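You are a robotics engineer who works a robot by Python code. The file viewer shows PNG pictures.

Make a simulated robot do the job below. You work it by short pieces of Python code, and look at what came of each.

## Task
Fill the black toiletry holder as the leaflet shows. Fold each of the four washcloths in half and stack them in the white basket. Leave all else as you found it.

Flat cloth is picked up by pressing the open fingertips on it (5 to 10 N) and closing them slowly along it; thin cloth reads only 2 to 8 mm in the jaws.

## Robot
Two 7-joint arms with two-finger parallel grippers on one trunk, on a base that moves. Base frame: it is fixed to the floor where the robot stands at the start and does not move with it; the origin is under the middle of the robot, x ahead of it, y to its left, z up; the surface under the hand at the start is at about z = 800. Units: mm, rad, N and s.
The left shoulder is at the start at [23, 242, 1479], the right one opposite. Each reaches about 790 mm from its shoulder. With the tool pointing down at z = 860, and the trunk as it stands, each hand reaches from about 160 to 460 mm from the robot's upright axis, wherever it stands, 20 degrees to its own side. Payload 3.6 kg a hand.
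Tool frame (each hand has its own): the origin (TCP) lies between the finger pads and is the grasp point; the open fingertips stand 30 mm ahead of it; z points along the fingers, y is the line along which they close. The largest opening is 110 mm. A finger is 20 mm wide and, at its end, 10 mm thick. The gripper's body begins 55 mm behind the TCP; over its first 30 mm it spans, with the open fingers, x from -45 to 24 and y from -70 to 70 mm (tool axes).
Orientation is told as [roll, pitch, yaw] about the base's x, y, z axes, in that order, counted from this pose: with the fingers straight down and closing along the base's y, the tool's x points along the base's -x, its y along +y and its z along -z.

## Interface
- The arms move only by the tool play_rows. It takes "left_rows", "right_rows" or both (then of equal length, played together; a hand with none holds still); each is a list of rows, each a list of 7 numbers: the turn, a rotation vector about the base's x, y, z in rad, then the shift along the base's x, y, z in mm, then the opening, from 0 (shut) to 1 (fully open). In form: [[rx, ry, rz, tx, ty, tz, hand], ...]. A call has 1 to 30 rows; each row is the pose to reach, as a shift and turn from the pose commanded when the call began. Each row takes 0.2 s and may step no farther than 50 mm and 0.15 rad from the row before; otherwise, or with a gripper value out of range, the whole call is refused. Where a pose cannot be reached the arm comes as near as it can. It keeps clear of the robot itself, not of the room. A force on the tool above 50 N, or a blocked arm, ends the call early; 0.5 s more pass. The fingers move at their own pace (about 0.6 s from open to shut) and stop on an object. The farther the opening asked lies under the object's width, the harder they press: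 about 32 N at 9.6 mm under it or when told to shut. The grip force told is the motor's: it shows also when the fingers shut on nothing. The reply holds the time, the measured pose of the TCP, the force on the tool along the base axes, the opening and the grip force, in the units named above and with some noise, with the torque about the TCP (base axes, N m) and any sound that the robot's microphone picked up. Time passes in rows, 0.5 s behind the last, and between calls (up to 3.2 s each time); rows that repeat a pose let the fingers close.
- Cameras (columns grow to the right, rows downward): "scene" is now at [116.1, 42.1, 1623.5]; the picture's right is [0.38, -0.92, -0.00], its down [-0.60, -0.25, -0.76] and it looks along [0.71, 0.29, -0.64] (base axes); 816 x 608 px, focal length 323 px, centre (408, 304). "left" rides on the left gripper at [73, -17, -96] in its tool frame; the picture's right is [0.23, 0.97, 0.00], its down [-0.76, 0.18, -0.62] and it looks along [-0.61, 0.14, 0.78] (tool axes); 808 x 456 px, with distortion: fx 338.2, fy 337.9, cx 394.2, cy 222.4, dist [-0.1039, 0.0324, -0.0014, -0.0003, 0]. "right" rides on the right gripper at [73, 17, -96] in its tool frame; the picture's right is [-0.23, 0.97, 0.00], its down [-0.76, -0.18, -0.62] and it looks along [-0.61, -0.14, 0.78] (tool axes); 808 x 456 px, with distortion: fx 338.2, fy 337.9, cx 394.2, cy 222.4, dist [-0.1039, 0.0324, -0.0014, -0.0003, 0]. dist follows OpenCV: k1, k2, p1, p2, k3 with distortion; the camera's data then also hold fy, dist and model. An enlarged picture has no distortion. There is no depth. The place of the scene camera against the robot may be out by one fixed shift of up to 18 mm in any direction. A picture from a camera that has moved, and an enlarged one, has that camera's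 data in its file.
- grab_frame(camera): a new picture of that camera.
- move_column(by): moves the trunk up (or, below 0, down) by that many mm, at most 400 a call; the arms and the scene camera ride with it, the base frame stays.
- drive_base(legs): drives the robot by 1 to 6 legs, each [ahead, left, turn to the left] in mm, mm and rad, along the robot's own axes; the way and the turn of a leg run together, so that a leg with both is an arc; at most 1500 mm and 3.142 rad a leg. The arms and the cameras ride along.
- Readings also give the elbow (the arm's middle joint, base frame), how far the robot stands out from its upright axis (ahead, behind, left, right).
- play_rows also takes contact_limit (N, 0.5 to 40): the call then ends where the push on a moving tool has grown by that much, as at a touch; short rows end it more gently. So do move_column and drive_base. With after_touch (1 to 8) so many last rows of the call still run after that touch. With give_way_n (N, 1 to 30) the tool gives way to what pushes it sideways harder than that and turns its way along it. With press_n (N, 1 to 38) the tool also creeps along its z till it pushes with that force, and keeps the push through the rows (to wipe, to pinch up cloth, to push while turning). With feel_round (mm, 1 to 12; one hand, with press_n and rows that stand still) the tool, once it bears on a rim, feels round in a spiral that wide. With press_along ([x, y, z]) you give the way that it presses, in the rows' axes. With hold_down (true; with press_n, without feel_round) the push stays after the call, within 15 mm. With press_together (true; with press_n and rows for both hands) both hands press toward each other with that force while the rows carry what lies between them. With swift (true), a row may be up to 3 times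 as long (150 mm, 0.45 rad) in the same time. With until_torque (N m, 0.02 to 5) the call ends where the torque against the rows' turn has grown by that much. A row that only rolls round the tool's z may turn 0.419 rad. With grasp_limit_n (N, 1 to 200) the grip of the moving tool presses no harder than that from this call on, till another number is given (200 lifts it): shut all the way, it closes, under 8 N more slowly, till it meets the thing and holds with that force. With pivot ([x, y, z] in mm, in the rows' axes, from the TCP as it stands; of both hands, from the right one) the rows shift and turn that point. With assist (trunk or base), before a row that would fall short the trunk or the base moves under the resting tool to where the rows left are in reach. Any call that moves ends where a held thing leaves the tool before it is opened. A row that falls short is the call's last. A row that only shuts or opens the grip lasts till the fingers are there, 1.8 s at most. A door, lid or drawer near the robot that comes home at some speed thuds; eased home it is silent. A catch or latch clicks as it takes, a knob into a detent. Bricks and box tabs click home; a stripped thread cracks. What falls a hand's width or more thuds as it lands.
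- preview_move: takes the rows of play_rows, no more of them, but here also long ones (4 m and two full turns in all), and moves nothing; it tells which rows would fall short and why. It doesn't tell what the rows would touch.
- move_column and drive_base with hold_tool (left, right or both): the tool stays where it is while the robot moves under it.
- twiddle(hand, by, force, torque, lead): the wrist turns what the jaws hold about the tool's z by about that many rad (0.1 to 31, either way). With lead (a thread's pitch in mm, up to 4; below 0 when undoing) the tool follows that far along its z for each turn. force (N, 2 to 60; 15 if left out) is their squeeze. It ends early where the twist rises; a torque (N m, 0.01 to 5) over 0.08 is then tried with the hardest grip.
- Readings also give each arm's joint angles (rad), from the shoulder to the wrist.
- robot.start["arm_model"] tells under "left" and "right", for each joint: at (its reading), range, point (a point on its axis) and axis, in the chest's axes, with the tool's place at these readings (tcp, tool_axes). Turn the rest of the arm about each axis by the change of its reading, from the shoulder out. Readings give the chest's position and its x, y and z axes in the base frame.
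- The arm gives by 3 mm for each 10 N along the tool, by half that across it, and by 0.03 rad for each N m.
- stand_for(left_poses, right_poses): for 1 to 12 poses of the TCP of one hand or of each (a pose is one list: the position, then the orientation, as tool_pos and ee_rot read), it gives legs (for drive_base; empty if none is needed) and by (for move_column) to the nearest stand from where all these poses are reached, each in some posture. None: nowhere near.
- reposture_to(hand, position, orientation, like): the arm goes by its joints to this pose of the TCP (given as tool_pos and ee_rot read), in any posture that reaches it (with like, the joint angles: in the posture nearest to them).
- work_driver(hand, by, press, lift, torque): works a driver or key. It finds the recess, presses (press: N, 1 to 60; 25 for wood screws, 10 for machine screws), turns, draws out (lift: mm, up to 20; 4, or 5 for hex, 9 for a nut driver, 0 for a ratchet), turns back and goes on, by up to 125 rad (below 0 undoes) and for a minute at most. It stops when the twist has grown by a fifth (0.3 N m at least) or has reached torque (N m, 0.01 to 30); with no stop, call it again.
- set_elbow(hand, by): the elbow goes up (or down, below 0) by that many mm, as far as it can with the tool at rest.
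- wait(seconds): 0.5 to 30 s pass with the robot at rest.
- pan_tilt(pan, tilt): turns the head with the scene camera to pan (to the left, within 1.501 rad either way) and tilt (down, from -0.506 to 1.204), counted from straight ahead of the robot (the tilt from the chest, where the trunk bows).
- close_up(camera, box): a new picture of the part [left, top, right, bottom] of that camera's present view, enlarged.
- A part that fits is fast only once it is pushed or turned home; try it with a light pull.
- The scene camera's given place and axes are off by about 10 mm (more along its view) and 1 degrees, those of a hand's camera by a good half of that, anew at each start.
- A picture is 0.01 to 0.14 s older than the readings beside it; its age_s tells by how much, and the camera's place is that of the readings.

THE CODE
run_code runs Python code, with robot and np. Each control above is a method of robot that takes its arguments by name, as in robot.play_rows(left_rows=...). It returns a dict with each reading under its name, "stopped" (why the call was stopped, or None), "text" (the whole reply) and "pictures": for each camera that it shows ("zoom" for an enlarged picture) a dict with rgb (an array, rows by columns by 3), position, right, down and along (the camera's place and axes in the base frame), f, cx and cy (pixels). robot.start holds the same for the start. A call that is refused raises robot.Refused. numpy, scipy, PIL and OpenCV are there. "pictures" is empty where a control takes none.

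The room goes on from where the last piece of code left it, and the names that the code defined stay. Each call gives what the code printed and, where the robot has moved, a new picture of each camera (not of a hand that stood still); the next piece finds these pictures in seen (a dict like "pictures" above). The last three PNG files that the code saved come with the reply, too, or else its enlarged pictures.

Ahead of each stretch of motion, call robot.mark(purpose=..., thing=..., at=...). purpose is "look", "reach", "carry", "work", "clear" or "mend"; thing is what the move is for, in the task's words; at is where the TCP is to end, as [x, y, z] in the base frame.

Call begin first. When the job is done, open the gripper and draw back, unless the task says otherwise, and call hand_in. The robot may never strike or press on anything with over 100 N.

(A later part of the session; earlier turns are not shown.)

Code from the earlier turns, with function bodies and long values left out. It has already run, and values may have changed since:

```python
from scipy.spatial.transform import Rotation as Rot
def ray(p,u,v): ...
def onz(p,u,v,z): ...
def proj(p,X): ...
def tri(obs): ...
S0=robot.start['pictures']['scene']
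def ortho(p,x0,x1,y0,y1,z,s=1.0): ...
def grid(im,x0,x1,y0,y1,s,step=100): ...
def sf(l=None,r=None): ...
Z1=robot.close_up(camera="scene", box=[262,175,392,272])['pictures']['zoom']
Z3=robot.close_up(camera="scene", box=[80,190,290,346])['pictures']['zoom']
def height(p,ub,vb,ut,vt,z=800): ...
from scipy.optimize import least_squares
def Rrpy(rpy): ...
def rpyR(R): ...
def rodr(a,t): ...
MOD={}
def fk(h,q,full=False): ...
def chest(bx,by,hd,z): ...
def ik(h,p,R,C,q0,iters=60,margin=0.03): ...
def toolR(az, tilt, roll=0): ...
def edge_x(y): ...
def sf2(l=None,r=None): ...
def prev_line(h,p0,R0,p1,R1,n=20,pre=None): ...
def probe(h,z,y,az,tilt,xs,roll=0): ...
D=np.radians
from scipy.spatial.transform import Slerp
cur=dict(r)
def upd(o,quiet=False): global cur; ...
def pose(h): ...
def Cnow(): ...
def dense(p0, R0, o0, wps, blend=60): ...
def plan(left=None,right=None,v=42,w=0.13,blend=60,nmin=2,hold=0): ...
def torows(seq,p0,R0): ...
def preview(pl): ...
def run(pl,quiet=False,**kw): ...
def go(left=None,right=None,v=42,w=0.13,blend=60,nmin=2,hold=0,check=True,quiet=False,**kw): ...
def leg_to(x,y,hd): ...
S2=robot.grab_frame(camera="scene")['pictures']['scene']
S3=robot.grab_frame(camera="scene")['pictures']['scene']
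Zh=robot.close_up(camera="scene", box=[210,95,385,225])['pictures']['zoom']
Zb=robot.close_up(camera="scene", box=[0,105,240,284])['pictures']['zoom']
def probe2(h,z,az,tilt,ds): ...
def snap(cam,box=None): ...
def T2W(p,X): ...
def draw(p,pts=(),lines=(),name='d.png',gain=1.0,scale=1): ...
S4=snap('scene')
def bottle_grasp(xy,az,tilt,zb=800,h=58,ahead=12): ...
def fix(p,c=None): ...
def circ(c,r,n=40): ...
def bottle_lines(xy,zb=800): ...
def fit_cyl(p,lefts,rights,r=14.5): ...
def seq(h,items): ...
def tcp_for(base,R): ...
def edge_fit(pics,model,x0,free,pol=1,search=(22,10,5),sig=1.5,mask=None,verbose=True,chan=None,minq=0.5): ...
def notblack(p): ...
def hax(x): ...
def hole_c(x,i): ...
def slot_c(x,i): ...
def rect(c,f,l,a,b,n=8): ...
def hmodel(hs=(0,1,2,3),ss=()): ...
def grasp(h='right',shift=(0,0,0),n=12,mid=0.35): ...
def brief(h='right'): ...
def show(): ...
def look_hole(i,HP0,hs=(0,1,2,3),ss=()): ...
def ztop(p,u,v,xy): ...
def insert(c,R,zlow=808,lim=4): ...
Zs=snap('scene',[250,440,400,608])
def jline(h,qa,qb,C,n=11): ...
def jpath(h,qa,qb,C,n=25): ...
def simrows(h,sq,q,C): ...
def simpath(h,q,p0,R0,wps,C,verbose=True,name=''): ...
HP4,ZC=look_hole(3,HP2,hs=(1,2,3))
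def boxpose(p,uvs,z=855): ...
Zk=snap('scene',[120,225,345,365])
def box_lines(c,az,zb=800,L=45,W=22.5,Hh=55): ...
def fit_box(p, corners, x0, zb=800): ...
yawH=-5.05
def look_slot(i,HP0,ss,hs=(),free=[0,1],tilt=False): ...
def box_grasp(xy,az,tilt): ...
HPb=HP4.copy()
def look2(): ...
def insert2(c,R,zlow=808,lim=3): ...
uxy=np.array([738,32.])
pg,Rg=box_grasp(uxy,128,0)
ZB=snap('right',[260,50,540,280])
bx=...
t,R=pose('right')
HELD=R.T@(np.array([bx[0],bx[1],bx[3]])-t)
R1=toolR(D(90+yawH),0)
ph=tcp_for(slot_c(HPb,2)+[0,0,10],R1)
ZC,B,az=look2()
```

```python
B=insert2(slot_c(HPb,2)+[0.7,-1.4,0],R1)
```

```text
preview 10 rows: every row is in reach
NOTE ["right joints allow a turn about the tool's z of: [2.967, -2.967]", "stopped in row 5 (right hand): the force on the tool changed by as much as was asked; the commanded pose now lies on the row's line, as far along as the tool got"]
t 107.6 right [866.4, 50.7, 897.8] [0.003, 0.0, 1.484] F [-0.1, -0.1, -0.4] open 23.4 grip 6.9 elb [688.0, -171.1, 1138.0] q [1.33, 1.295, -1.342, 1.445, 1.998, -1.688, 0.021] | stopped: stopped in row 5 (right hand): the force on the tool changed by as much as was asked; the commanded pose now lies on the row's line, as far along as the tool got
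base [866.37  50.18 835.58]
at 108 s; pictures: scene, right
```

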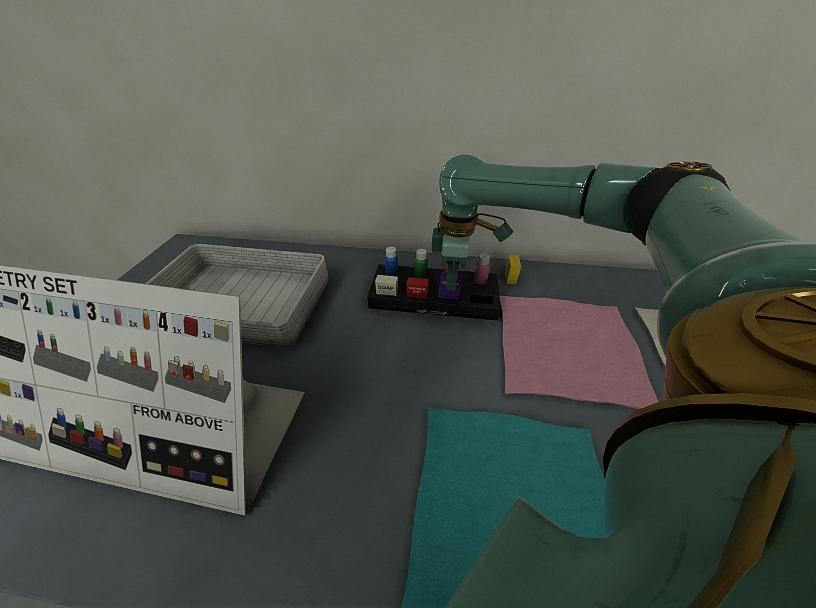

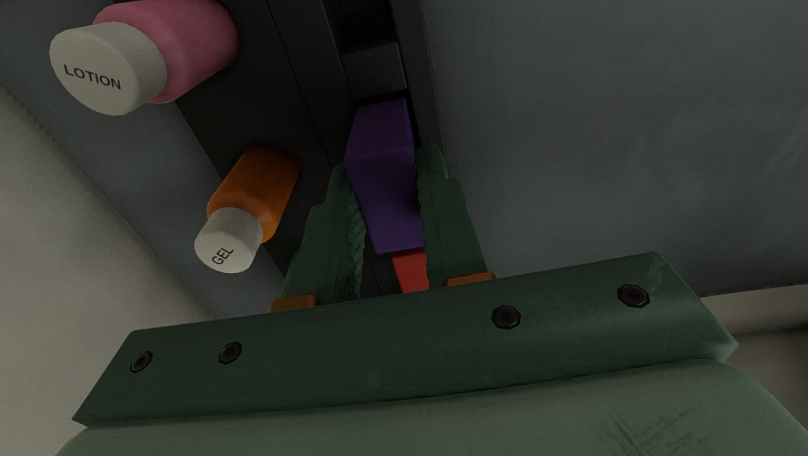

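```python
Z=snap('right',[310,30,470,190]);draw(Z,gain=2.6,name='a.png')
Z3_=snap('scene',[420,255,480,315]);draw(Z3_,gain=2.2,name='c.png')
```

```text
at 108 s; pictures: a.png, c.png
```

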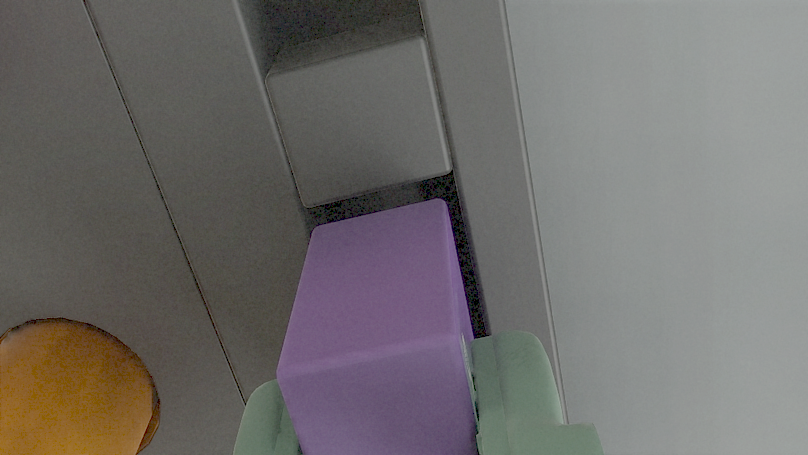

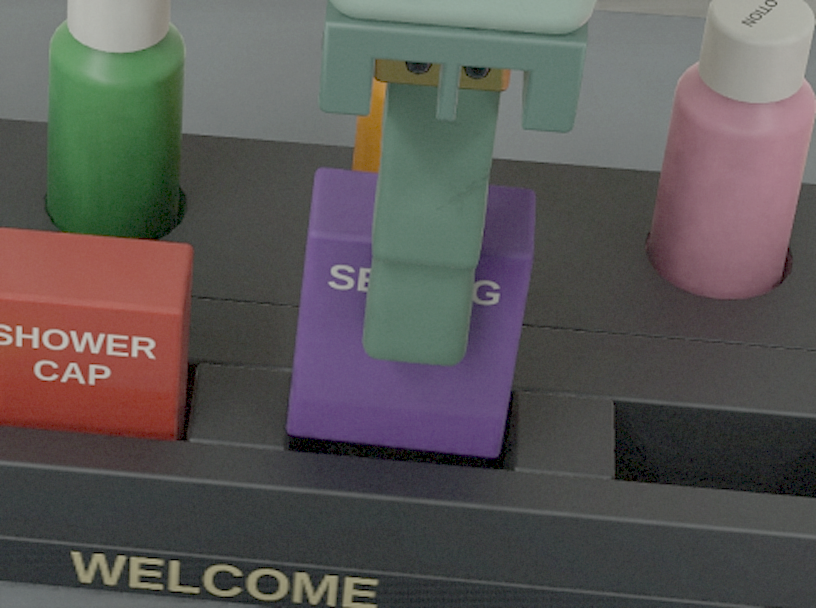

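```python
t,R=pose('right')
go(right=[(t+[-1.1,-1.5,0.3],R1,None),(t+[-1.1,-1.5,-28],R1,None)],v=5,blend=0.5,contact_limit=3)
print('base',T2W({'tool':pose('right')},HELD)[0])
```

```text
preview 8 rows: every row is in reach
NOTE ["right joints allow a turn about the tool's z of: [2.967, -2.967]", "stopped in row 8 (right hand): the force on the tool changed by as much as was asked; the commanded pose now lies on the row's line, as far along as the tool got"]
t 109.6 right [864.7, 49.4, 875.6] [0.003, 0.0, 1.484] F [0.0, 0.2, -0.1] open 23.4 grip 6.5 elb [687.1, -169.9, 1131.1] q [1.281, 1.283, -1.347, 1.431, 1.962, -1.616, -0.012] | stopped: stopped in row 8 (right hand): the force on the tool changed by as much as was asked; the commanded pose now lies on the row's line, as far along as the tool got
base [864.67  48.88 813.38]
at 110 s; pictures: scene, right
```

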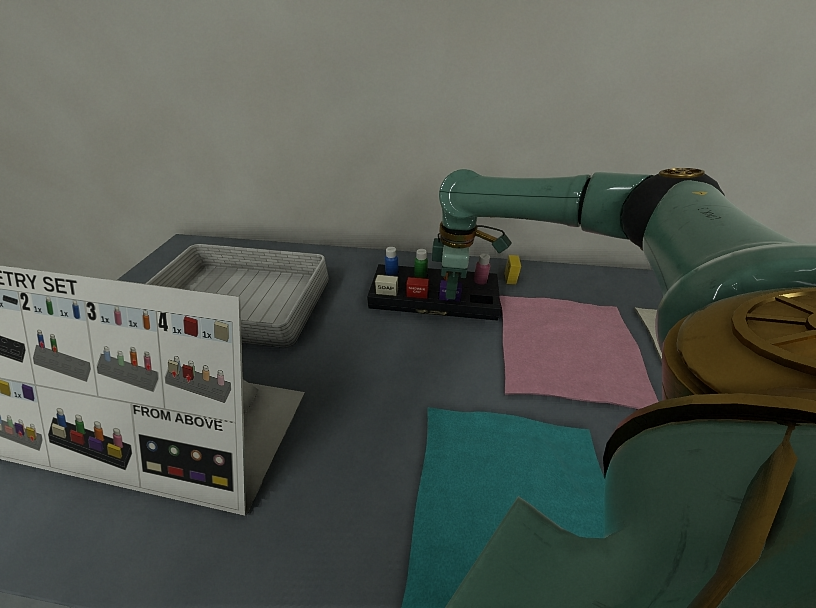

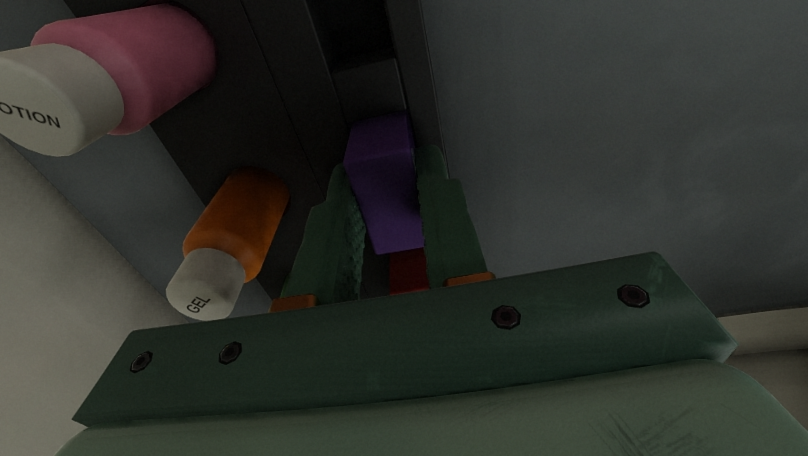

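```python
t,R=pose('right')
robot.mark(purpose="clear", thing="purple box", at=(t+[0,0,75]).tolist())
run(seq('right',[(t,R,0.33),(t,R,0.35)]),quiet=True)
yxy=np.array([981.5,-109.5]);pg,Rg=box_grasp(yxy,-4.3,12);pg[2]+=1
robot.mark(purpose="reach", thing="yellow box", at=pg.tolist())
go(right=[(t+[-4,-2,80],R,0.35),([905,-75,955],toolR(D(25),D(9)),0.42),(pg-Rg[:,2]*70,Rg,0.42),(pg,Rg,0.42)],v=40,blend=30)
ZB=snap('right',[260,30,540,260])
draw(fix(ZB),lines=box_lines(yxy,-4.3),gain=1.8,name='a.png')
```

```text
NOTE ["right joints allow a turn about the tool's z of: [2.967, -2.967]"]
preview 18 rows: every row is in reach
NOTE ["right joints allow a turn about the tool's z of: [2.094, -3.84]"]
t 115.3 right [977.7, -110.3, 862.5] [-0.002, -0.209, -0.08] F [0.5, 0.1, 0.0] open 45.2 grip 0.0 elb [676.0, -195.1, 1132.8] q [1.169, 1.368, -1.321, 0.979, 1.888, -1.276, 0.911] | stopped: None
at 115 s; pictures: scene, right, a.png
```

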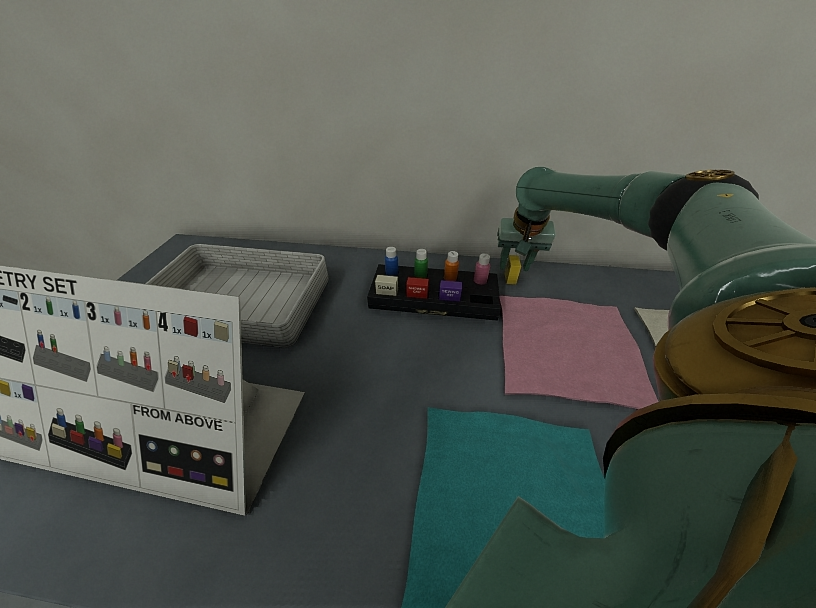

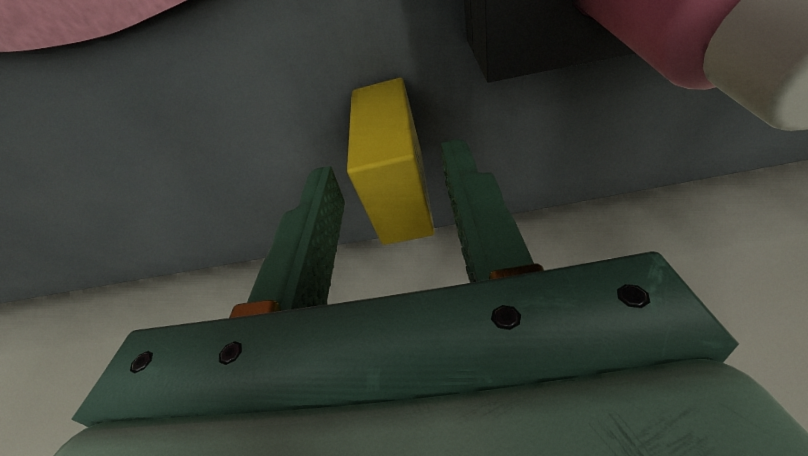

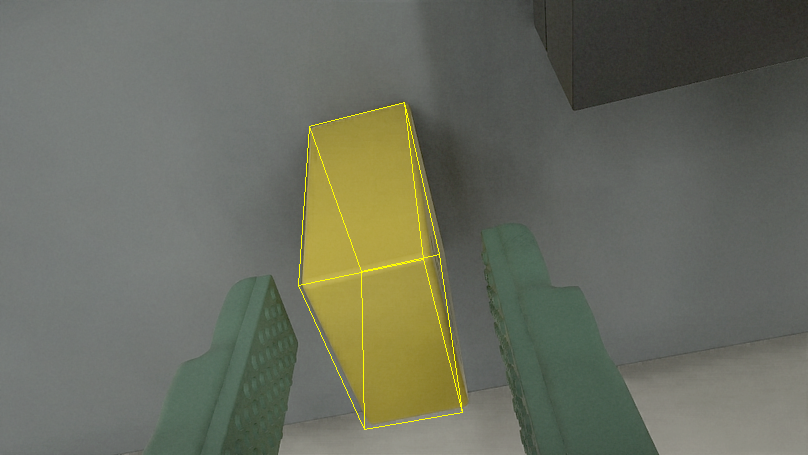

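```python
bx=fit_box(fix(ZB),[((-1,-1,0),(312,125)),((-1,1,0),(408,102)),((-1,-1,1),(302,284)),((-1,1,1),(429,256)),((1,-1,1),(371,424)),((1,1,1),(468,406))],[981,-109,-4])
t,R=pose('right')
grasp(shift=(0,1.2,0),n=6,mid=0.3);brief()
t,R=pose('right');HELD=R.T@(np.array([bx[0],bx[1],bx[3]])-t);print(HELD,bx[2]-np.degrees(cur['right_ee_rot'][2]))
HELD[1]=0.0
R1=toolR(D(90+yawH),D(12))
tg=slot_c(HPb,3)+[0,-1.5,0]
ph=tcp_for(tg+[0,0,9],R1)
robot.mark(purpose="carry", thing="yellow box", at=(ph-[0,0,30]).tolist())
go(right=[(t+[-15,-6,62],R,None),([868,-95,930],toolR(D(60),D(12)),None),(ph+[0,-10,20],R1,None),(ph,R1,None)],v=34,blend=28)
ZC,B,az=look2()
draw(fix(ZC),lines=hmodel((),(2,3))(HPb)+box_lines(B[:2],az,B[2],45,22.8,55)[:1],gain=2.6,name='a.png')
Z3_=snap('scene',[452,260,512,320]);draw(Z3_,gain=2.2,name='c.png')
```

```text
box [ 981.96 -108.52   -3.41  799.08   44.8    22.72   54.72] res 1.3
NOTE ["right joints allow a turn about the tool's z of: [2.094, -3.84]"]
t 117.3 right [978.3, -108.4, 863.1] [-0.004, -0.208, -0.08] F [0.4, 0.1, -0.3] open 23.1 grip 7.3 elb [677.2, -195.0, 1133.0] q [1.173, 1.365, -1.319, 0.979, 1.885, -1.285, 0.918] | stopped: None
[ 9.65  0.43 63.39] 1.1744702213543947
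preview 17 rows: every row is in reach
NOTE ["right joints allow a turn about the tool's z of: [3.316, -2.618]"]
t 121.3 right [857.7, -24.1, 906.6] [0.0, -0.213, 1.482] F [-0.1, 0.2, -0.1] open 23.1 grip 8.0 elb [646.1, -249.1, 1171.1] q [1.286, 1.599, -1.407, 1.583, 2.096, -1.332, -0.326] | stopped: None
base [858.05 -20.14 842.6 ] 84.912345238388
at 121 s; pictures: scene, right, a.png, c.png
```

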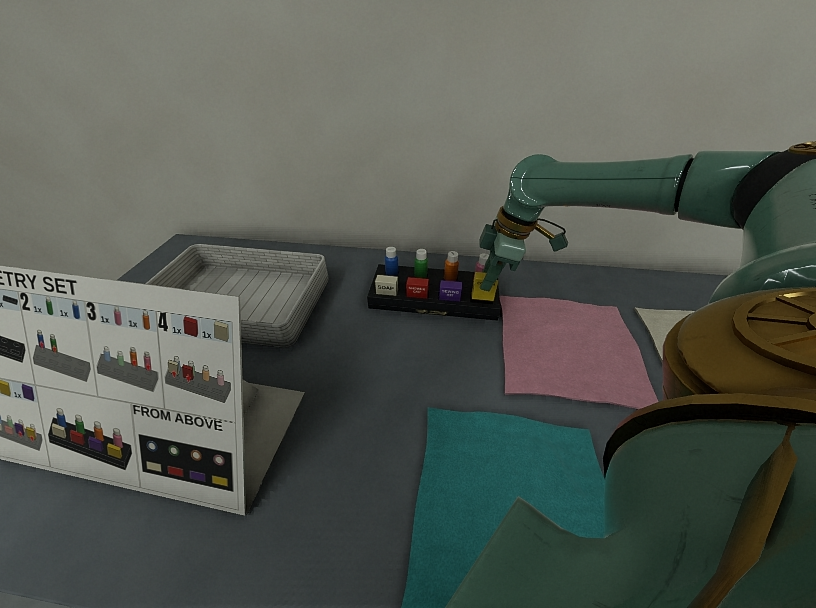

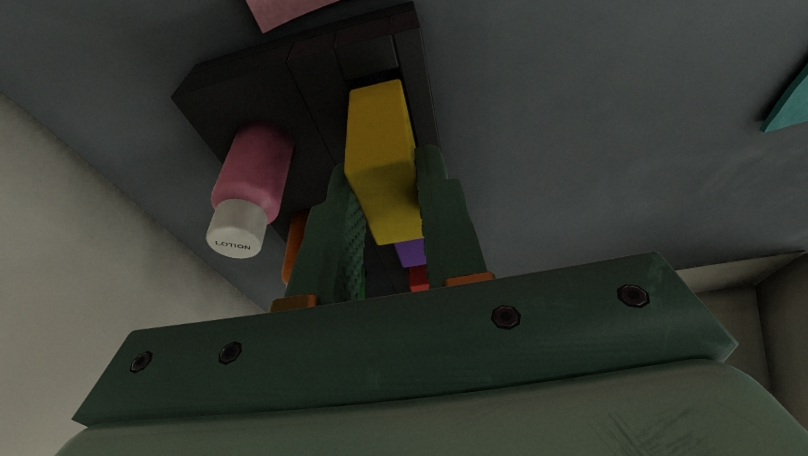

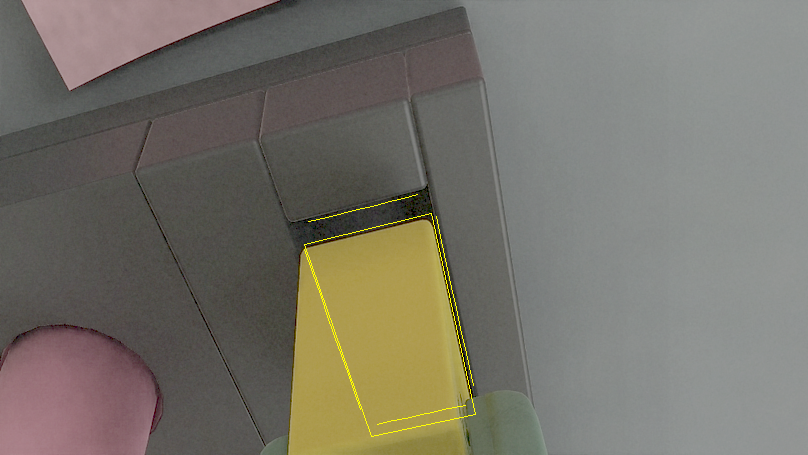

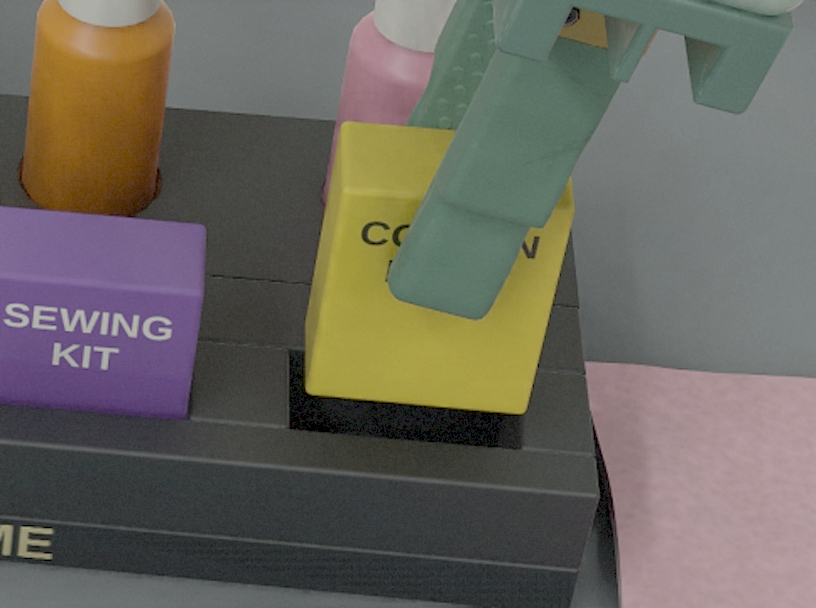

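```python
B=insert2(np.array([858.3,-19.5,0]),R1)
```

```text
preview 9 rows: every row is in reach
NOTE ["right joints allow a turn about the tool's z of: [3.316, -2.618]", "stopped in row 9 (right hand): the force on the tool changed by as much as was asked; the commanded pose now lies on the row's line, as far along as the tool got"]
t 123.6 right [858.6, -22.3, 876.3] [0.0, -0.204, 1.482] F [-0.3, -0.1, 1.0] open 23.1 grip 8.1 elb [651.9, -241.0, 1162.9] q [1.236, 1.56, -1.436, 1.546, 2.058, -1.239, -0.367] | stopped: stopped in row 9 (right hand): the force on the tool changed by as much as was asked; the commanded pose now lies on the row's line, as far along as the tool got
base [858.9  -18.92 812.27]
at 124 s; pictures: scene, right
```

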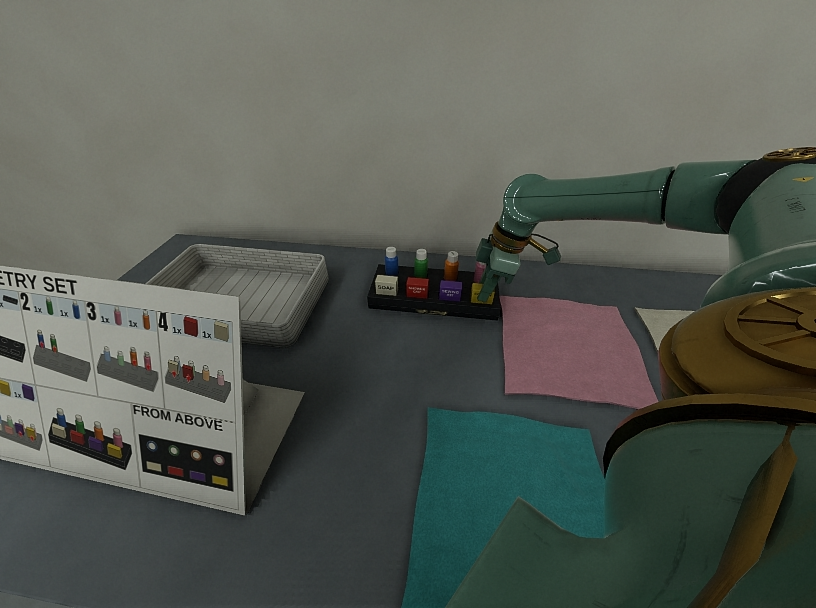

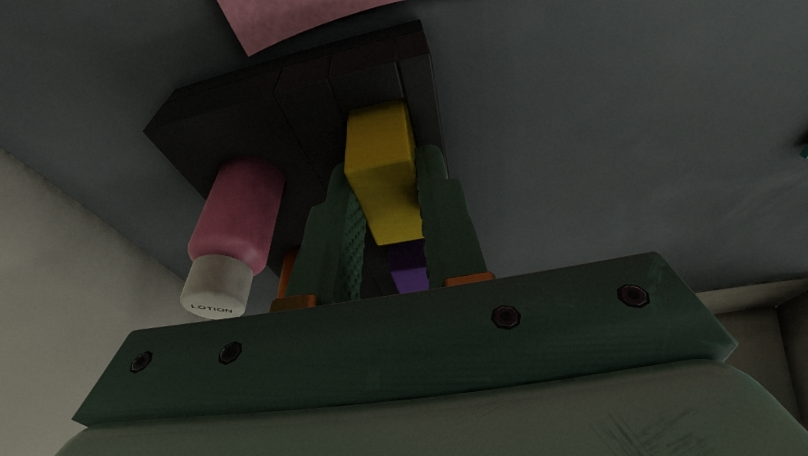

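```python
print('rim NR',tri([(Zb,430,323),(Zk,598,408)]),'rim FR',tri([(Zb,527,75),(Zk,735,160)]))
for z in (870,880):
    print(z,'Zk rim',[onz(Zk,u,v,z)[:2].round() for u,v in[(300,122),(700,155),(738,175),(615,385),(560,410),(445,400),(240,140),(100,260)]])
    print(z,'Zb rim',[onz(Zb,u,v,z)[:2].round() for u,v in[(100,110),(490,73),(530,95),(445,300),(400,326),(210,345)]])
print('floor',[onz(Zk,u,v,805)[:2].round() for u,v in[(312,197),(690,232),(235,280)]],[onz(Zb,u,v,805)[:2].round() for u,v in[(125,205),(485,173)]])
print('outer base',[onz(Zk,u,v,800)[:2].round() for u,v in[(757,250),(640,470),(590,492),(445,478)]],[onz(Zb,u,v,800)[:2].round() for u,v in[(598,178),(530,385),(480,414),(260,437)]])
cl={'teal':[(294,243),(428,228),(455,353),(286,375)],'tan':[(452,223),(578,211),(641,325),(486,346)],'pink':[(355,139),(460,129),(487,205),(361,217)],'cream':[(476,127),(575,118),(622,188),(505,200)]}
CL={}
for k,v in cl.items():
    P=np.array([onz(S3,u,w_,803) for u,w_ in v]);CL[k]=P
    print(k,P[:,:2].round().tolist(),'centre',P.mean(0).round(),'sides',np.linalg.norm(P-np.roll(P,-1,0),axis=1).round())
print('leaflet',tri([(S0,259,283),(Zk,0,253)]))
I=grid(ortho(S3,200,1100,-800,500,803,0.8),200,1100,-800,500,0.8);I.save('o.png')
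```

```text
rim NR (array([745.54, 371.79, 860.34]), [1.9, 1.9]) rim FR (array([987.  , 356.33, 854.2 ]), [0.8, 0.8])
870 Zk rim [array([997., 659.]), array([970., 372.]), array([948., 342.]), array([755., 361.]), array([736., 384.]), array([740., 447.]), array([973., 688.]), array([844., 702.])]
870 Zb rim [array([982., 595.]), array([964., 366.]), array([933., 338.]), array([748., 359.]), array([732., 379.]), array([742., 474.])]
880 Zk rim [array([982., 647.]), array([956., 366.]), array([934., 336.]), array([745., 356.]), array([727., 378.]), array([731., 440.]), array([959., 676.]), array([833., 689.])]
880 Zb rim [array([963., 580.]), array([945., 357.]), array([914., 330.]), array([734., 350.]), array([719., 370.]), array([728., 462.])]
floor [array([997., 679.]), array([969., 392.]), array([903., 684.])] [array([990., 642.]), array([967., 413.])]
outer base [array([957., 343.]), array([755., 365.]), array([738., 388.]), array([744., 474.])] [array([950., 341.]), array([755., 361.]), array([737., 387.]), array([750., 509.])]
teal [[617.0, 92.0], [590.0, -170.0], [325.0, -139.0], [355.0, 124.0]] centre [472. -23. 803.] sides [263. 266. 264. 263.]
tan [[591.0, -221.0], [559.0, -483.0], [296.0, -454.0], [324.0, -191.0]] centre [ 442. -337.  803.] sides [265. 264. 265. 268.]
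pink [[912.0, -77.0], [887.0, -339.0], [621.0, -308.0], [652.0, -46.0]] centre [ 768. -192.  803.] sides [263. 268. 263. 261.]
cream [[885.0, -380.0], [859.0, -641.0], [597.0, -611.0], [626.0, -350.0]] centre [ 742. -495.  803.] sides [262. 264. 262. 262.]
leaflet (array([1214.37, 1344.05,  520.16]), [73.8, 73.8])
at 124 s; pictures: o.png
```

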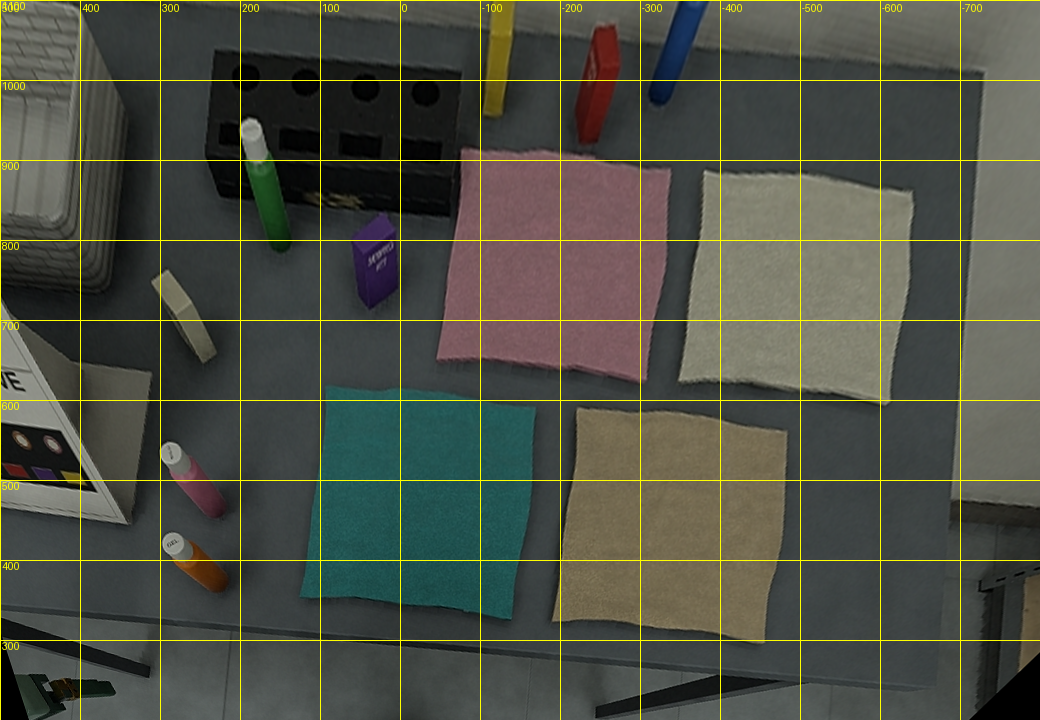

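```python
print('right leg foot',onz(S3,548,403,0),onz(S3,552,414,0),onz(S2,518,404,0),onz(S2,521,411,0))
print('left leg foot',onz(S3,146,472,0),onz(S3,142,484,0),onz(S2,195,458,0),onz(S2,192,468,0))
print('base rim',[onz(S3,u,v,z)[:2].round() for u,v in[(328,527),(390,481),(452,470),(484,486)] for z in (150,)])
# bundle adjustment of the head camera's mounting error
views={'S0':S0,'S2':S2,'S3':S3,'S4':S4,'Zh':Zh,'Zb':Zb,'Zk':Zk,'Zs':Zs,'Z1':Z1,'Z3':Z3}
hdv={'S0':0,'S2':0,'S3':0,'S4':.847,'Zh':0,'Zb':0,'Zk':.847,'Zs':.847,'Z1':0,'Z3':0}
O={'lt':[('S0',377.5,335),('S2',187,260),('Zb',60,118),('Zk',432,310),('Z3',416,280)],
'lb':[('S2',231,373),('S3',143,355),('Zs',118,272)],
'lp':[('S2',244,307),('Zb',597,521),('S4',304,392)],
'tFL':[('S0',462,420),('S2',325,294),('S3',294,243),('S4',428,408)],
'pNL':[('S0',513,427),('S2',370,274),('Zh',706,577),('S4',505,393)],
'pFL':[('Z1',645,238),('Zh',675,206),('S4',499,296)],
'tabFL':[('S0',332,264),('S2',77,209),('Zk',205,83)],
'h1':[('Z1',137,231),('Zh',144,182),('S4',391.5,273)],'h4':[('Z1',546,184),('Zh',571,142),('S4',480.5,281)],
'org':[('S3',181,360),('Zs',294,494)],'pnk':[('S3',185,301),('Zs',371,134)]}
zk={'lb':800,'lp':803,'tFL':803,'pNL':803,'pFL':803,'tabFL':800,'h1':835,'h4':835,'org':888,'pnk':888}
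known={'h1':hole_c(HP4,0)[:2]+[1,-3],'h4':hole_c(HP4,3)[:2]+[1,-3],'org':np.array([373.3,229]),'pnk':np.array([464.5,232])}
def sfix(p,c,hd):
    q=fix(dict(p,cam='scene'),c[:6]);q['position']=q['position']+Rot.from_euler('z',hd).apply(c[6:9]);return q
names=list(O);X0=np.array([tri([(views[v],u,w_) for v,u,w_ in O[n]])[0] for n in names])
def resf(x):
    c=x[:9];X=x[9:].reshape(-1,3);r_=[c[:3]/8,c[3:6]/15,c[6:9]/8]
    for n,P in zip(names,X):
        for v,u,w_ in O[n]: 
            p=sfix(views[v],c,hdv[v]);r_.append((proj(p,P)[0]-[u,w_])/(0.7*np.sqrt(p['f']/322)))
        if n in zk: r_.append([(P[2]-zk[n])/1.0])
        if n in known: r_.append((P[:2]-known[n])/3)
    return np.concatenate(r_)
sol=least_squares(resf,np.r_[np.zeros(9),X0.ravel()],loss='soft_l1');SC=sol.x[:9]
print('cal',SC,'rms',np.sqrt(np.mean(sol.fun**2)))
for n,P in zip(names,sol.x[9:].reshape(-1,3)): print(n,P.round(1))
LT=sol.x[9:12]
print('leaflet top left',onz(sfix(S0,SC,0),259,283,LT[2]),'base left',onz(sfix(S0,SC,0),244,377,800))
```

```text
right leg foot [ 309.29 -621.98    0.  ] [ 267.55 -618.02    0.  ] [ 306.14 -617.02    0.  ] [ 272.56 -617.48    0.  ]
left leg foot [440.27 865.49   0.  ] [404.07 873.63   0.  ] [441.11 863.88   0.  ] [402.87 873.74   0.  ]
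base rim [array([126., 229.]), array([196.,  28.]), array([ 178., -167.]), array([ 112., -248.])]
cal [ 3.14  5.66 -1.51  8.9  -6.07 -2.15  0.86  0.92 -4.44] rms 0.8915677410030168
lt [ 587.6  316.7 1066. ]
lb [440.5 340.3 800.3]
lp [630.4 312.3 802.8]
tFL [612.3  92.4 803.2]
pNL [646.5 -43.5 802.9]
pFL [911.2 -73.  803.4]
tabFL [1155.6  862.8  799.9]
h1 [946.5 182.9 835.2]
h4 [928.4 -27.3 835.1]
org [370.7 229.  887.6]
pnk [463.7 232.3 887.5]
leaflet top left [ 645.82  733.23 1066.04] base left [494.46 755.51 800.  ]
at 124 s; pictures: none, as the robot has not moved
```

```python
PITCH=0.1555
def chest2(bx,by,hd,z=1178.6):
    Rz=Rot.from_euler('z',hd).as_matrix();return np.array([bx,by,z])+Rz@np.array([56.,0,0]),Rz@Rot.from_euler('y',PITCH).as_matrix()
for q4 in (0.035,0.2,0.3,0.4,0.5,0.6,0.7,0.8):
    p,R,P,A=fk('right',[0,0,0,q4,0,0,0],True);print(q4,round(np.linalg.norm(P[5]-P[1]),1),end='; ')
print()
LF=np.array([[440.5,340.3,800],[494.5,755.5,800],[645.8,733.2,1066],[587.6,316.7,1066]])
a_,b_=np.meshgrid(np.linspace(0,1,43),np.linspace(0,1,31))
LFP=(LF[0]*((1-a_)*(1-b_))[...,None]+LF[1]*(a_*(1-b_))[...,None]+LF[2]*(a_*b_)[...,None]+LF[3]*((1-a_)*b_)[...,None]).reshape(-1,3)
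def segd(P,a,b):
    t=np.clip((P-a)@(b-a)/((b-a)@(b-a)),0,1);return np.linalg.norm(P-(a+t[:,None]*(b-a)),axis=1).min()
def clear(h,q,C,OBS=None):
    OBS=LFP if OBS is None else OBS
    p,R,P,A=fk(h,q,True);P=(C[1]@P.T).T+C[0];p=C[1]@p+C[0];R=C[1]@R
    cam=p+R@np.array([73,-17 if h=='left' else 17,-96])
    return min(segd(OBS,P[1],P[3])-65,segd(OBS,P[3],P[4])-55,segd(OBS,P[4],P[5])-45,segd(OBS,P[5],p-R[:,2]*110)-55,segd(OBS,p+R@[0,55,-80],p+R@[0,-55,-80])-45,segd(OBS,cam,p-R[:,2]*130)-28)
HD=D(-5.7);fT=np.array([np.cos(HD),np.sin(HD),0]);lT=np.array([-fT[1],fT[0],0])
BC=np.array([866,527,0.]);BS=BC-640*fT;CB=chest2(BS[0],BS[1],HD);print(BS)
def clothR(h,tilt,cam='out',hd=HD):
    s=(1 if h=='left' else -1)*(1 if cam=='out' else -1)
    return toolR(hd,tilt,-s*np.pi/2)
def swivel(h,p,R,C,q0,n=60):
    out=[]
    for sgn in(1,-1):
        q=np.array(q0)
        for i in range(n):
            pp,RR,P,A=fk(h,q,True);J=np.r_[np.cross(A,pp-P).T/300,A.T];nv=np.linalg.svd(J)[2][-1]
            if i==0: ref=nv*sgn*np.sign(nv[2])
            nv=nv*np.sign(nv@ref);ref=nv
            qn=q+0.12*nv
            if (qn<MOD[h]['rng'][:,0]+.03).any() or (qn>MOD[h]['rng'][:,1]-.03).any():break
            q,e,er,Pw=ik(h,p,R,C,qn);out.append((sgn*(i+1),q.copy(),Pw[3]))
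    return sorted(out,key=lambda x:x[0])
for h,s in(('right',-1),('left',1)):
    p=BS+fT*577+lT*s*105+[0,0,846];R=clothR(h,D(15))
    q0=np.array([1.3,1.2,-1.4,1.4,1.9,-1.4,0.]) if h=='right' else np.array([1.3,1.2,-1.4,1.4,1.9,-1.4,0.])
    q,e,er,P=ik(h,p,R,CB,q0,iters=300);print(h,q,e,er)
    for k,q_,el in swivel(h,p,R,CB,q)[::3]: print('  ',k,q_,'elbow',((el-BS)@np.array([fT,lT,[0,0,1]]).T).round(),'clear',round(clear(h,q_,CB)))
```

```text
0.035 601.0; 0.2 602.9; 0.3 602.0; 0.4 599.7; 0.5 595.8; 0.6 590.5; 0.7 583.7; 0.8 575.4; 
[229.16 590.56   0.  ]
right [ 1.39  0.39 -1.53  1.41  1.5  -1.55 -0.04] 0.025166501863653008 3.4494702618161114e-05
   -13 [ 1.97  0.1  -2.53  1.41  1.96 -0.72 -0.17] elbow [ 384. -257. 1230.] clear 61
   -10 [ 1.87  0.22 -2.33  1.41  1.82 -0.91 -0.09] elbow [ 384. -288. 1202.] clear 52
   -7 [ 1.75  0.31 -2.1   1.41  1.7  -1.11 -0.05] elbow [ 380. -312. 1168.] clear 32
   -4 [ 1.6   0.37 -1.86  1.41  1.61 -1.31 -0.03] elbow [ 373. -328. 1130.] clear 14
   -1 [ 1.44  0.39 -1.61  1.41  1.53 -1.49 -0.03] elbow [ 362. -335. 1090.] clear 3
   3 [ 1.22  0.37 -1.28  1.41  1.41 -1.73 -0.06] elbow [ 343. -328. 1039.] clear -1
   6 [ 1.07  0.3  -1.03  1.41  1.31 -1.9  -0.1 ] elbow [ 327. -311. 1002.] clear -8
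   9 [ 0.94  0.2  -0.79  1.41  1.18 -2.04 -0.17] elbow [ 308. -284.  971.] clear -26
   12 [ 0.83  0.07 -0.56  1.41  1.02 -2.14 -0.28] elbow [ 290. -248.  948.] clear -54
   15 [ 0.76 -0.07 -0.36  1.41  0.83 -2.19 -0.43] elbow [ 274. -209.  936.] clear -55
   18 [ 0.72 -0.22 -0.18  1.41  0.61 -2.18 -0.6 ] elbow [ 262. -170.  935.] clear -53
   21 [ 0.71 -0.35 -0.01  1.41  0.39 -2.12 -0.77] elbow [ 253. -134.  942.] clear -53
left [ 1.39  0.39 -1.53  1.41  1.5  -1.55 -0.04] 0.02553542504431552 3.484424650613518e-05
   -13 [ 1.97  0.1  -2.53  1.41  1.96 -0.72 -0.17] elbow [ 384.  257. 1229.] clear 49
   -10 [ 1.87  0.22 -2.33  1.41  1.82 -0.92 -0.09] elbow [ 384.  288. 1202.] clear 42
   -7 [ 1.75  0.31 -2.1   1.41  1.7  -1.11 -0.05] elbow [ 380.  312. 1168.] clear 35
   -4 [ 1.6   0.37 -1.86  1.41  1.61 -1.31 -0.03] elbow [ 373.  328. 1130.] clear 30
   -1 [ 1.44  0.39 -1.61  1.41  1.53 -1.49 -0.03] elbow [ 362.  334. 1090.] clear 27
   3 [ 1.22  0.37 -1.28  1.41  1.41 -1.73 -0.06] elbow [ 343.  328. 1038.] clear 26
   6 [ 1.07  0.3  -1.03  1.41  1.31 -1.9  -0.1 ] elbow [ 327.  311. 1002.] clear 23
   9 [ 0.94  0.2  -0.79  1.41  1.18 -2.04 -0.17] elbow [308. 284. 971.] clear 5
   12 [ 0.83  0.07 -0.56  1.41  1.02 -2.14 -0.28] elbow [290. 248. 948.] clear -21
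   15 [ 0.76 -0.07 -0.36  1.41  0.82 -2.19 -0.43] elbow [274. 209. 936.] clear -53
   18 [ 0.72 -0.22 -0.18  1.41  0.61 -2.18 -0.6 ] elbow [262. 170. 935.] clear -50
   21 [ 0.71 -0.35 -0.01  1.41  0.39 -2.12 -0.77] elbow [253. 134. 942.] clear -51
at 124 s; pictures: none, as the robot has not moved
```

```python
def RF(a,l,z,B=BS): return np.array([B[0],B[1],0])+fT*a+lT*l+[0,0,z]
def simcyc(h,q,steps,C,B,chk=False):
    s=1 if h=='left' else -1
    p0=None
    for nm,a,l,z,tl in steps:
        p=RF(a,s*l,z,B);R=clothR(h,D(tl))
        if p0 is not None:
            worst=0;cm=1e9
            for u in np.linspace(0,1,9)[1:]:
                Ru=Slerp([0,1],Rot.from_matrix([R0_,R]))(u).as_matrix()
                q,e,er,P=ik(h,p0*(1-u)+p*u,Ru,C,q);worst=max(worst,e+300*er)
                if nm[0]=='B': cm=min(cm,clear(h,q,C))
            dv=''
            if nm.endswith('*'):
                dv='drive clear %d'%min(clear(h,q,(C[0]-lT*d,C[1])) for d in range(0,1000,25))
            print('  ',nm,q,'err',round(worst,1),'elb',((P[3]-RF(0,0,0,B))@np.array([fT,lT,[0,0,1]]).T).round(),'clear',round(cm) if cm<1e8 else '',dv)
        p0,R0_=p,R
    return q
lay=[('B over',715,105,1000,22),('B touch',715,105,945,22),('B mid',640,105,905,18),('B low',577,105,846,15),('B up*',590,105,985,12)]
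near=[('pre',330,105,930,0),('pinch',330,105,830,0),('lift',335,105,985,0),('carry*',640,105,1040,18)]
far=[('pre',600,105,930,0),('pinch',600,105,830,0),('lift',600,105,985,5),('carry*',640,105,1040,18)]
for h in ('right',):
    q,e,er,P=ik(h,RF(330,-105,930),clothR(h,0),CB,[2.0,0.6,-2.1,2.2,2.0,-1.2,0.],iters=300);print(h,q,e,P[3])
    q=simcyc(h,q,near+lay+near+lay+far+lay+far+lay,CB,BS)
```

```text
right [ 2.11  0.43 -2.17  2.32  1.88 -1.2   0.54] 0.028794712636763864 [ 545.7   205.99 1270.57]
   pinch [ 1.84  0.37 -2.28  2.19  1.55 -1.14  0.62] err 0.0 elb [ 374. -335. 1190.] clear  
   lift [ 2.26  0.47 -2.1   2.32  2.11 -1.26  0.45] err 0.0 elb [ 332. -362. 1309.] clear  
   carry* [ 2.04  0.27 -1.98  1.22  2.13 -1.41 -0.26] err 0.1 elb [ 371. -300. 1261.] clear  drive clear 131
   B over [ 1.84  0.07 -1.93  0.69  2.07 -1.33 -0.56] err 0.1 elb [ 387. -237. 1203.] clear 71 
   B touch [ 1.75  0.05 -1.96  0.65  2.01 -1.22 -0.59] err 0.1 elb [ 388. -232. 1173.] clear 42 
   B mid [ 1.82  0.23 -2.08  1.18  1.89 -1.14 -0.26] err 0.0 elb [ 385. -289. 1191.] clear 46 
   B low [ 1.79  0.28 -2.17  1.41  1.73 -1.05 -0.06] err 0.0 elb [ 382. -306. 1178.] clear 38 
   B up* [ 2.03  0.32 -2.06  1.41  2.12 -1.33 -0.16] err 0.0 elb [ 370. -316. 1253.] clear 48 drive clear 86
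   pre [ 2.14  0.41 -2.2   2.32  1.88 -1.16  0.53] err 0.0 elb [ 352. -346. 1279.] clear  
   pinch [ 1.87  0.35 -2.31  2.19  1.54 -1.09  0.62] err 0.0 elb [ 376. -328. 1199.] clear  
   lift [ 2.29  0.46 -2.14  2.32  2.11 -1.21  0.43] err 0.0 elb [ 330. -357. 1317.] clear  
   carry* [ 2.06  0.26 -2.02  1.22  2.15 -1.38 -0.27] err 0.1 elb [ 370. -298. 1266.] clear  drive clear 131
   B over [ 1.86  0.07 -1.97  0.69  2.1  -1.31 -0.57] err 0.1 elb [ 387. -236. 1205.] clear 73 
   B touch [ 1.76  0.05 -2.    0.65  2.04 -1.21 -0.6 ] err 0.1 elb [ 388. -231. 1175.] clear 44 
   B mid [ 1.84  0.22 -2.12  1.18  1.91 -1.12 -0.27] err 0.0 elb [ 385. -287. 1196.] clear 48 
   B low [ 1.81  0.27 -2.21  1.41  1.75 -1.02 -0.07] err 0.0 elb [ 383. -302. 1185.] clear 42 
   B up* [ 2.05  0.31 -2.1   1.41  2.14 -1.3  -0.18] err 0.0 elb [ 369. -313. 1259.] clear 52 drive clear 86
   pre [ 1.87  0.2  -2.07  1.08  2.35 -1.46 -0.37] err 0.0 elb [ 385. -279. 1206.] clear  
   pinch [ 1.66  0.14 -2.1   0.92  2.23 -1.31 -0.47] err 0.0 elb [ 386. -259. 1140.] clear  
   lift [ 2.    0.25 -2.07  1.22  2.33 -1.45 -0.3 ] err 0.0 elb [ 376. -294. 1245.] clear  
   carry* [ 2.08  0.25 -2.06  1.22  2.17 -1.35 -0.29] err 0.1 elb [ 369. -295. 1271.] clear  drive clear 131
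   B over [ 1.87  0.06 -2.01  0.69  2.13 -1.3  -0.58] err 0.1 elb [ 387. -235. 1208.] clear 76 
   B touch [ 1.77  0.04 -2.03  0.65  2.07 -1.19 -0.6 ] err 0.1 elb [ 388. -230. 1177.] clear 46 
   B mid [ 1.86  0.21 -2.16  1.18  1.94 -1.09 -0.28] err 0.0 elb [ 385. -283. 1202.] clear 51 
   B low [ 1.84  0.25 -2.25  1.41  1.78 -0.98 -0.07] err 0.0 elb [ 383. -297. 1191.] clear 45 
   B up* [ 2.07  0.3  -2.14  1.41  2.16 -1.27 -0.2 ] err 0.0 elb [ 368. -309. 1265.] clear 56 drive clear 86
   pre [ 1.88  0.19 -2.1   1.08  2.38 -1.44 -0.39] err 0.0 elb [ 385. -277. 1210.] clear  
   pinch [ 1.67  0.13 -2.13  0.92  2.26 -1.29 -0.49] err 0.0 elb [ 387. -257. 1144.] clear  
   lift [ 2.02  0.24 -2.1   1.22  2.35 -1.42 -0.31] err 0.0 elb [ 376. -292. 1250.] clear  
   carry* [ 2.1   0.24 -2.09  1.22  2.2  -1.32 -0.3 ] err 0.1 elb [ 368. -293. 1276.] clear  drive clear 131
   B over [ 1.88  0.06 -2.04  0.69  2.16 -1.28 -0.59] err 0.1 elb [ 387. -234. 1211.] clear 78 
   B touch [ 1.78  0.04 -2.07  0.65  2.1  -1.18 -0.61] err 0.1 elb [ 388. -228. 1180.] clear 49 
   B mid [ 1.88  0.2  -2.2   1.18  1.97 -1.06 -0.3 ] err 0.0 elb [ 385. -280. 1207.] clear 54 
   B low [ 1.86  0.23 -2.3   1.41  1.8  -0.94 -0.08] err 0.0 elb [ 384. -292. 1198.] clear 49 
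   B up* [ 2.1   0.28 -2.18  1.41  2.18 -1.24 -0.22] err 0.0 elb [ 367. -305. 1271.] clear 60 drive clear 86
at 124 s; pictures: none, as the robot has not moved
```

```python
C=Cnow();bx_,by_,bh_=cur['robot x, y, heading'];Rn=Rot.from_euler('z',bh_).as_matrix()
def RN(a,l,z): return np.array([bx_,by_,0])+Rn@np.array([a,l,z])
# left, before the turn
ql=np.array(cur['left_joint angles']);tl_,Rl=pose('left')
pl1=RN(330,130,960);Rl1=clothR('left',0,hd=bh_)
q=simpath('left',ql,tl_,Rl,[(RN(290,380,930),toolR(bh_,0,-0.5)),(pl1,Rl1)],C,name='left rows')
qb,e,er,P=ik('left',pl1,Rl1,C,[2.15,0.43,-2.17,2.32,1.95,-1.2,0.54]);print(qb,e,'clear',clear('left',qb,C))
jline('left',ql,qb,C,9)
# right
t,R=pose('right');pa=t+[-25,-10,95]
qa=simpath('right',np.array(cur['right_joint angles']),t,R,[(t+[0,0,60],R),(pa,R)],C,name='right up')
Bt=CL['teal'].mean(0)-330*fT;Ct=chest2(Bt[0],Bt[1],HD);print(Bt)
p_,R_=fk('right',qa);p_=Ct[1]@p_+Ct[0];R_=Ct[1]@R_;print('after the turn',p_)
q=simpath('right',qa,p_,R_,[(RF(330,-105,930,Bt),clothR('right',0))],Ct,name='right rows')
qb2,e,er,P=ik('right',RF(330,-105,930,Bt),clothR('right',0),Ct,[2.11,0.43,-2.17,2.32,1.88,-1.2,0.54]);jline('right',qa,qb2,Ct,7)
print('turn clear',[round(clear('left',qb,chest2(bx_+(Bt[0]-bx_)*s,by_+(Bt[1]-by_)*s,bh_+(HD-bh_)*s))) for s in np.linspace(0,1,11)])
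```

```text
left rows [-1.06  2.53  1.11  2.38  2.   -1.41  0.53] worst 18.8 elb [  90.  561. 1256.] min elb z 990
[ 2.22  0.54 -2.17  2.38  1.98 -1.23  0.46] 0.021834450772312355 clear 182.03144481839374
0.0 tcp [-40. 522. 762.] z [ 0.06  0.19 -0.98] wrist [-51. 486. 948.] elb [-217.  253.  990.]
0.1 tcp [146. 511. 780.] z [ 0.45  0.09 -0.89] wrist [ 60. 493. 949.] elb [-159.  305.  933.]
0.2 tcp [293. 468. 849.] z [ 0.69 -0.08 -0.72] wrist [162. 484. 986.] elb [-91. 368. 908.]
0.4 tcp [381. 399. 926.] z [ 0.74 -0.3  -0.6 ] wrist [ 239.  455. 1040.] elb [-22. 432. 918.]
0.5 tcp [411. 325. 977.] z [ 0.66 -0.47 -0.59] wrist [ 286.  414. 1090.] elb [ 39. 490. 959.]
0.6 tcp [401. 274. 988.] z [ 0.49 -0.52 -0.7 ] wrist [ 308.  373. 1121.] elb [  86.  534. 1026.]
0.8 tcp [370. 268. 973.] z [ 0.31 -0.43 -0.85] wrist [ 311.  349. 1134.] elb [ 113.  560. 1110.]
0.9 tcp [331. 308. 956.] z [ 0.14 -0.23 -0.96] wrist [ 304.  352. 1139.] elb [ 118.  564. 1203.]
1.0 tcp [288. 379. 960.] z [ 0. -0. -1.] wrist [ 288.  379. 1150.] elb [ 100.  546. 1292.]
right up [ 1.35  1.71 -1.3   1.73  2.18 -1.54 -0.17] worst 0.1 elb [ 625. -273. 1188.] min elb z 1163
[143.27   9.35 803.  ]
after the turn [ 469.39 -577.55  972.17]
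right rows [ 1.44  0.6  -1.5   2.32  2.02 -2.04  0.81] worst 0.1 elb [ 441. -416. 1101.] min elb z 1101
0.0 tcp [ 469. -578.  972.] z [ 0.17  0.1  -0.98] wrist [ 436. -597. 1158.] elb [ 152. -549. 1189.]
0.2 tcp [ 530. -472.  949.] z [ 0.16  0.21 -0.96] wrist [ 500. -512. 1132.] elb [ 215. -551. 1167.]
0.3 tcp [ 563. -363.  944.] z [ 0.12  0.27 -0.95] wrist [ 539. -414. 1125.] elb [ 280. -539. 1161.]
0.5 tcp [ 564. -264.  946.] z [ 0.08  0.28 -0.96] wrist [ 550. -318. 1128.] elb [ 342. -515. 1172.]
0.7 tcp [ 541. -187.  947.] z [ 0.03  0.24 -0.97] wrist [ 535. -233. 1131.] elb [ 396. -478. 1197.]
0.8 tcp [ 502. -141.  941.] z [ 0.    0.14 -0.99] wrist [ 502. -168. 1129.] elb [ 436. -431. 1231.]
1.0 tcp [ 461. -128.  930.] z [-0.  0. -1.] wrist [ 461. -128. 1120.] elb [ 460. -375. 1271.]
turn clear [182, 152, 123, 95, 70, 56, 57, 75, 103, 125, 142]
at 124 s; pictures: none, as the robot has not moved
```

```python
t,R=pose('right')
robot.mark(purpose="clear", thing="yellow box", at=(t+[-25,-10,95]).tolist())
run(seq('right',[(t,R,0.33),(t,R,0.35)]),quiet=True)
ACTIVE=['left','right']
lw=[(RN(300,440,850),toolR(bh_+0.2,0.2),0.46)]
ql1=simpath('left',ql,tl_,Rl,[(w_[0],w_[1]) for w_ in lw],C,name='left rise');jline('left',ql1,qb,C,7)
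go(right=[(t+[-2,-6,62],R,0.35),(t+[-30,-12,98],R,0.46)],left=lw,v=34,blend=25)
Zfin=snap('scene',[355,225,515,345]);draw(Zfin,gain=1.5,name='a.png')
```

```text
NOTE ["right joints allow a turn about the tool's z of: [3.316, -2.618]"]
left rise [-0.55  0.93  0.5   2.29  1.48 -1.81  1.08] worst 0.0 elb [-220.  363. 1024.] min elb z 990
0.0 tcp [ 36. 562. 850.] z [ 0.1   0.17 -0.98] wrist [  17.  529. 1036.] elb [-220.  363. 1024.]
0.2 tcp [188. 513. 863.] z [ 0.44 -0.01 -0.9 ] wrist [ 105.  515. 1034.] elb [-156.  405.  972.]
0.3 tcp [306. 440. 918.] z [ 0.59 -0.23 -0.77] wrist [ 194.  484. 1065.] elb [-76. 462. 960.]
0.5 tcp [362. 357. 967.] z [ 0.54 -0.41 -0.73] wrist [ 258.  435. 1106.] elb [  4. 518. 996.]
0.7 tcp [361. 301. 979.] z [ 0.37 -0.44 -0.82] wrist [ 291.  385. 1135.] elb [  67.  558. 1073.]
0.8 tcp [331. 308. 963.] z [ 0.17 -0.28 -0.95] wrist [ 299.  360. 1143.] elb [ 102.  569. 1179.]
1.0 tcp [288. 379. 960.] z [ 0. -0. -1.] wrist [ 288.  379. 1150.] elb [ 100.  546. 1292.]
preview 6 rows: every row is in reach
NOTE ["left joints allow a turn about the tool's z of: [4.014, -1.92]", "right joints allow a turn about the tool's z of: [3.142, -2.793]"]
t 126.5 left [35.8, 561.7, 850.1] [0.0, -0.199, 1.048] F [0.2, 0.6, 0.1] open 50.2 grip 0.0 elb [-220.0, 363.1, 1023.9] q [-0.55, 0.925, 0.503, 2.297, 1.48, -1.805, 1.084] | stopped: None
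t 126.5 right [829.1, -34.9, 974.3] [0.0, -0.204, 1.484] F [0.0, 0.1, -0.5] open 51.5 grip 0.1 elb [621.0, -276.0, 1192.1] q [1.314, 1.73, -1.265, 1.759, 2.183, -1.536, -0.175] | stopped: None
at 127 s; pictures: scene, right, left, a.png
```

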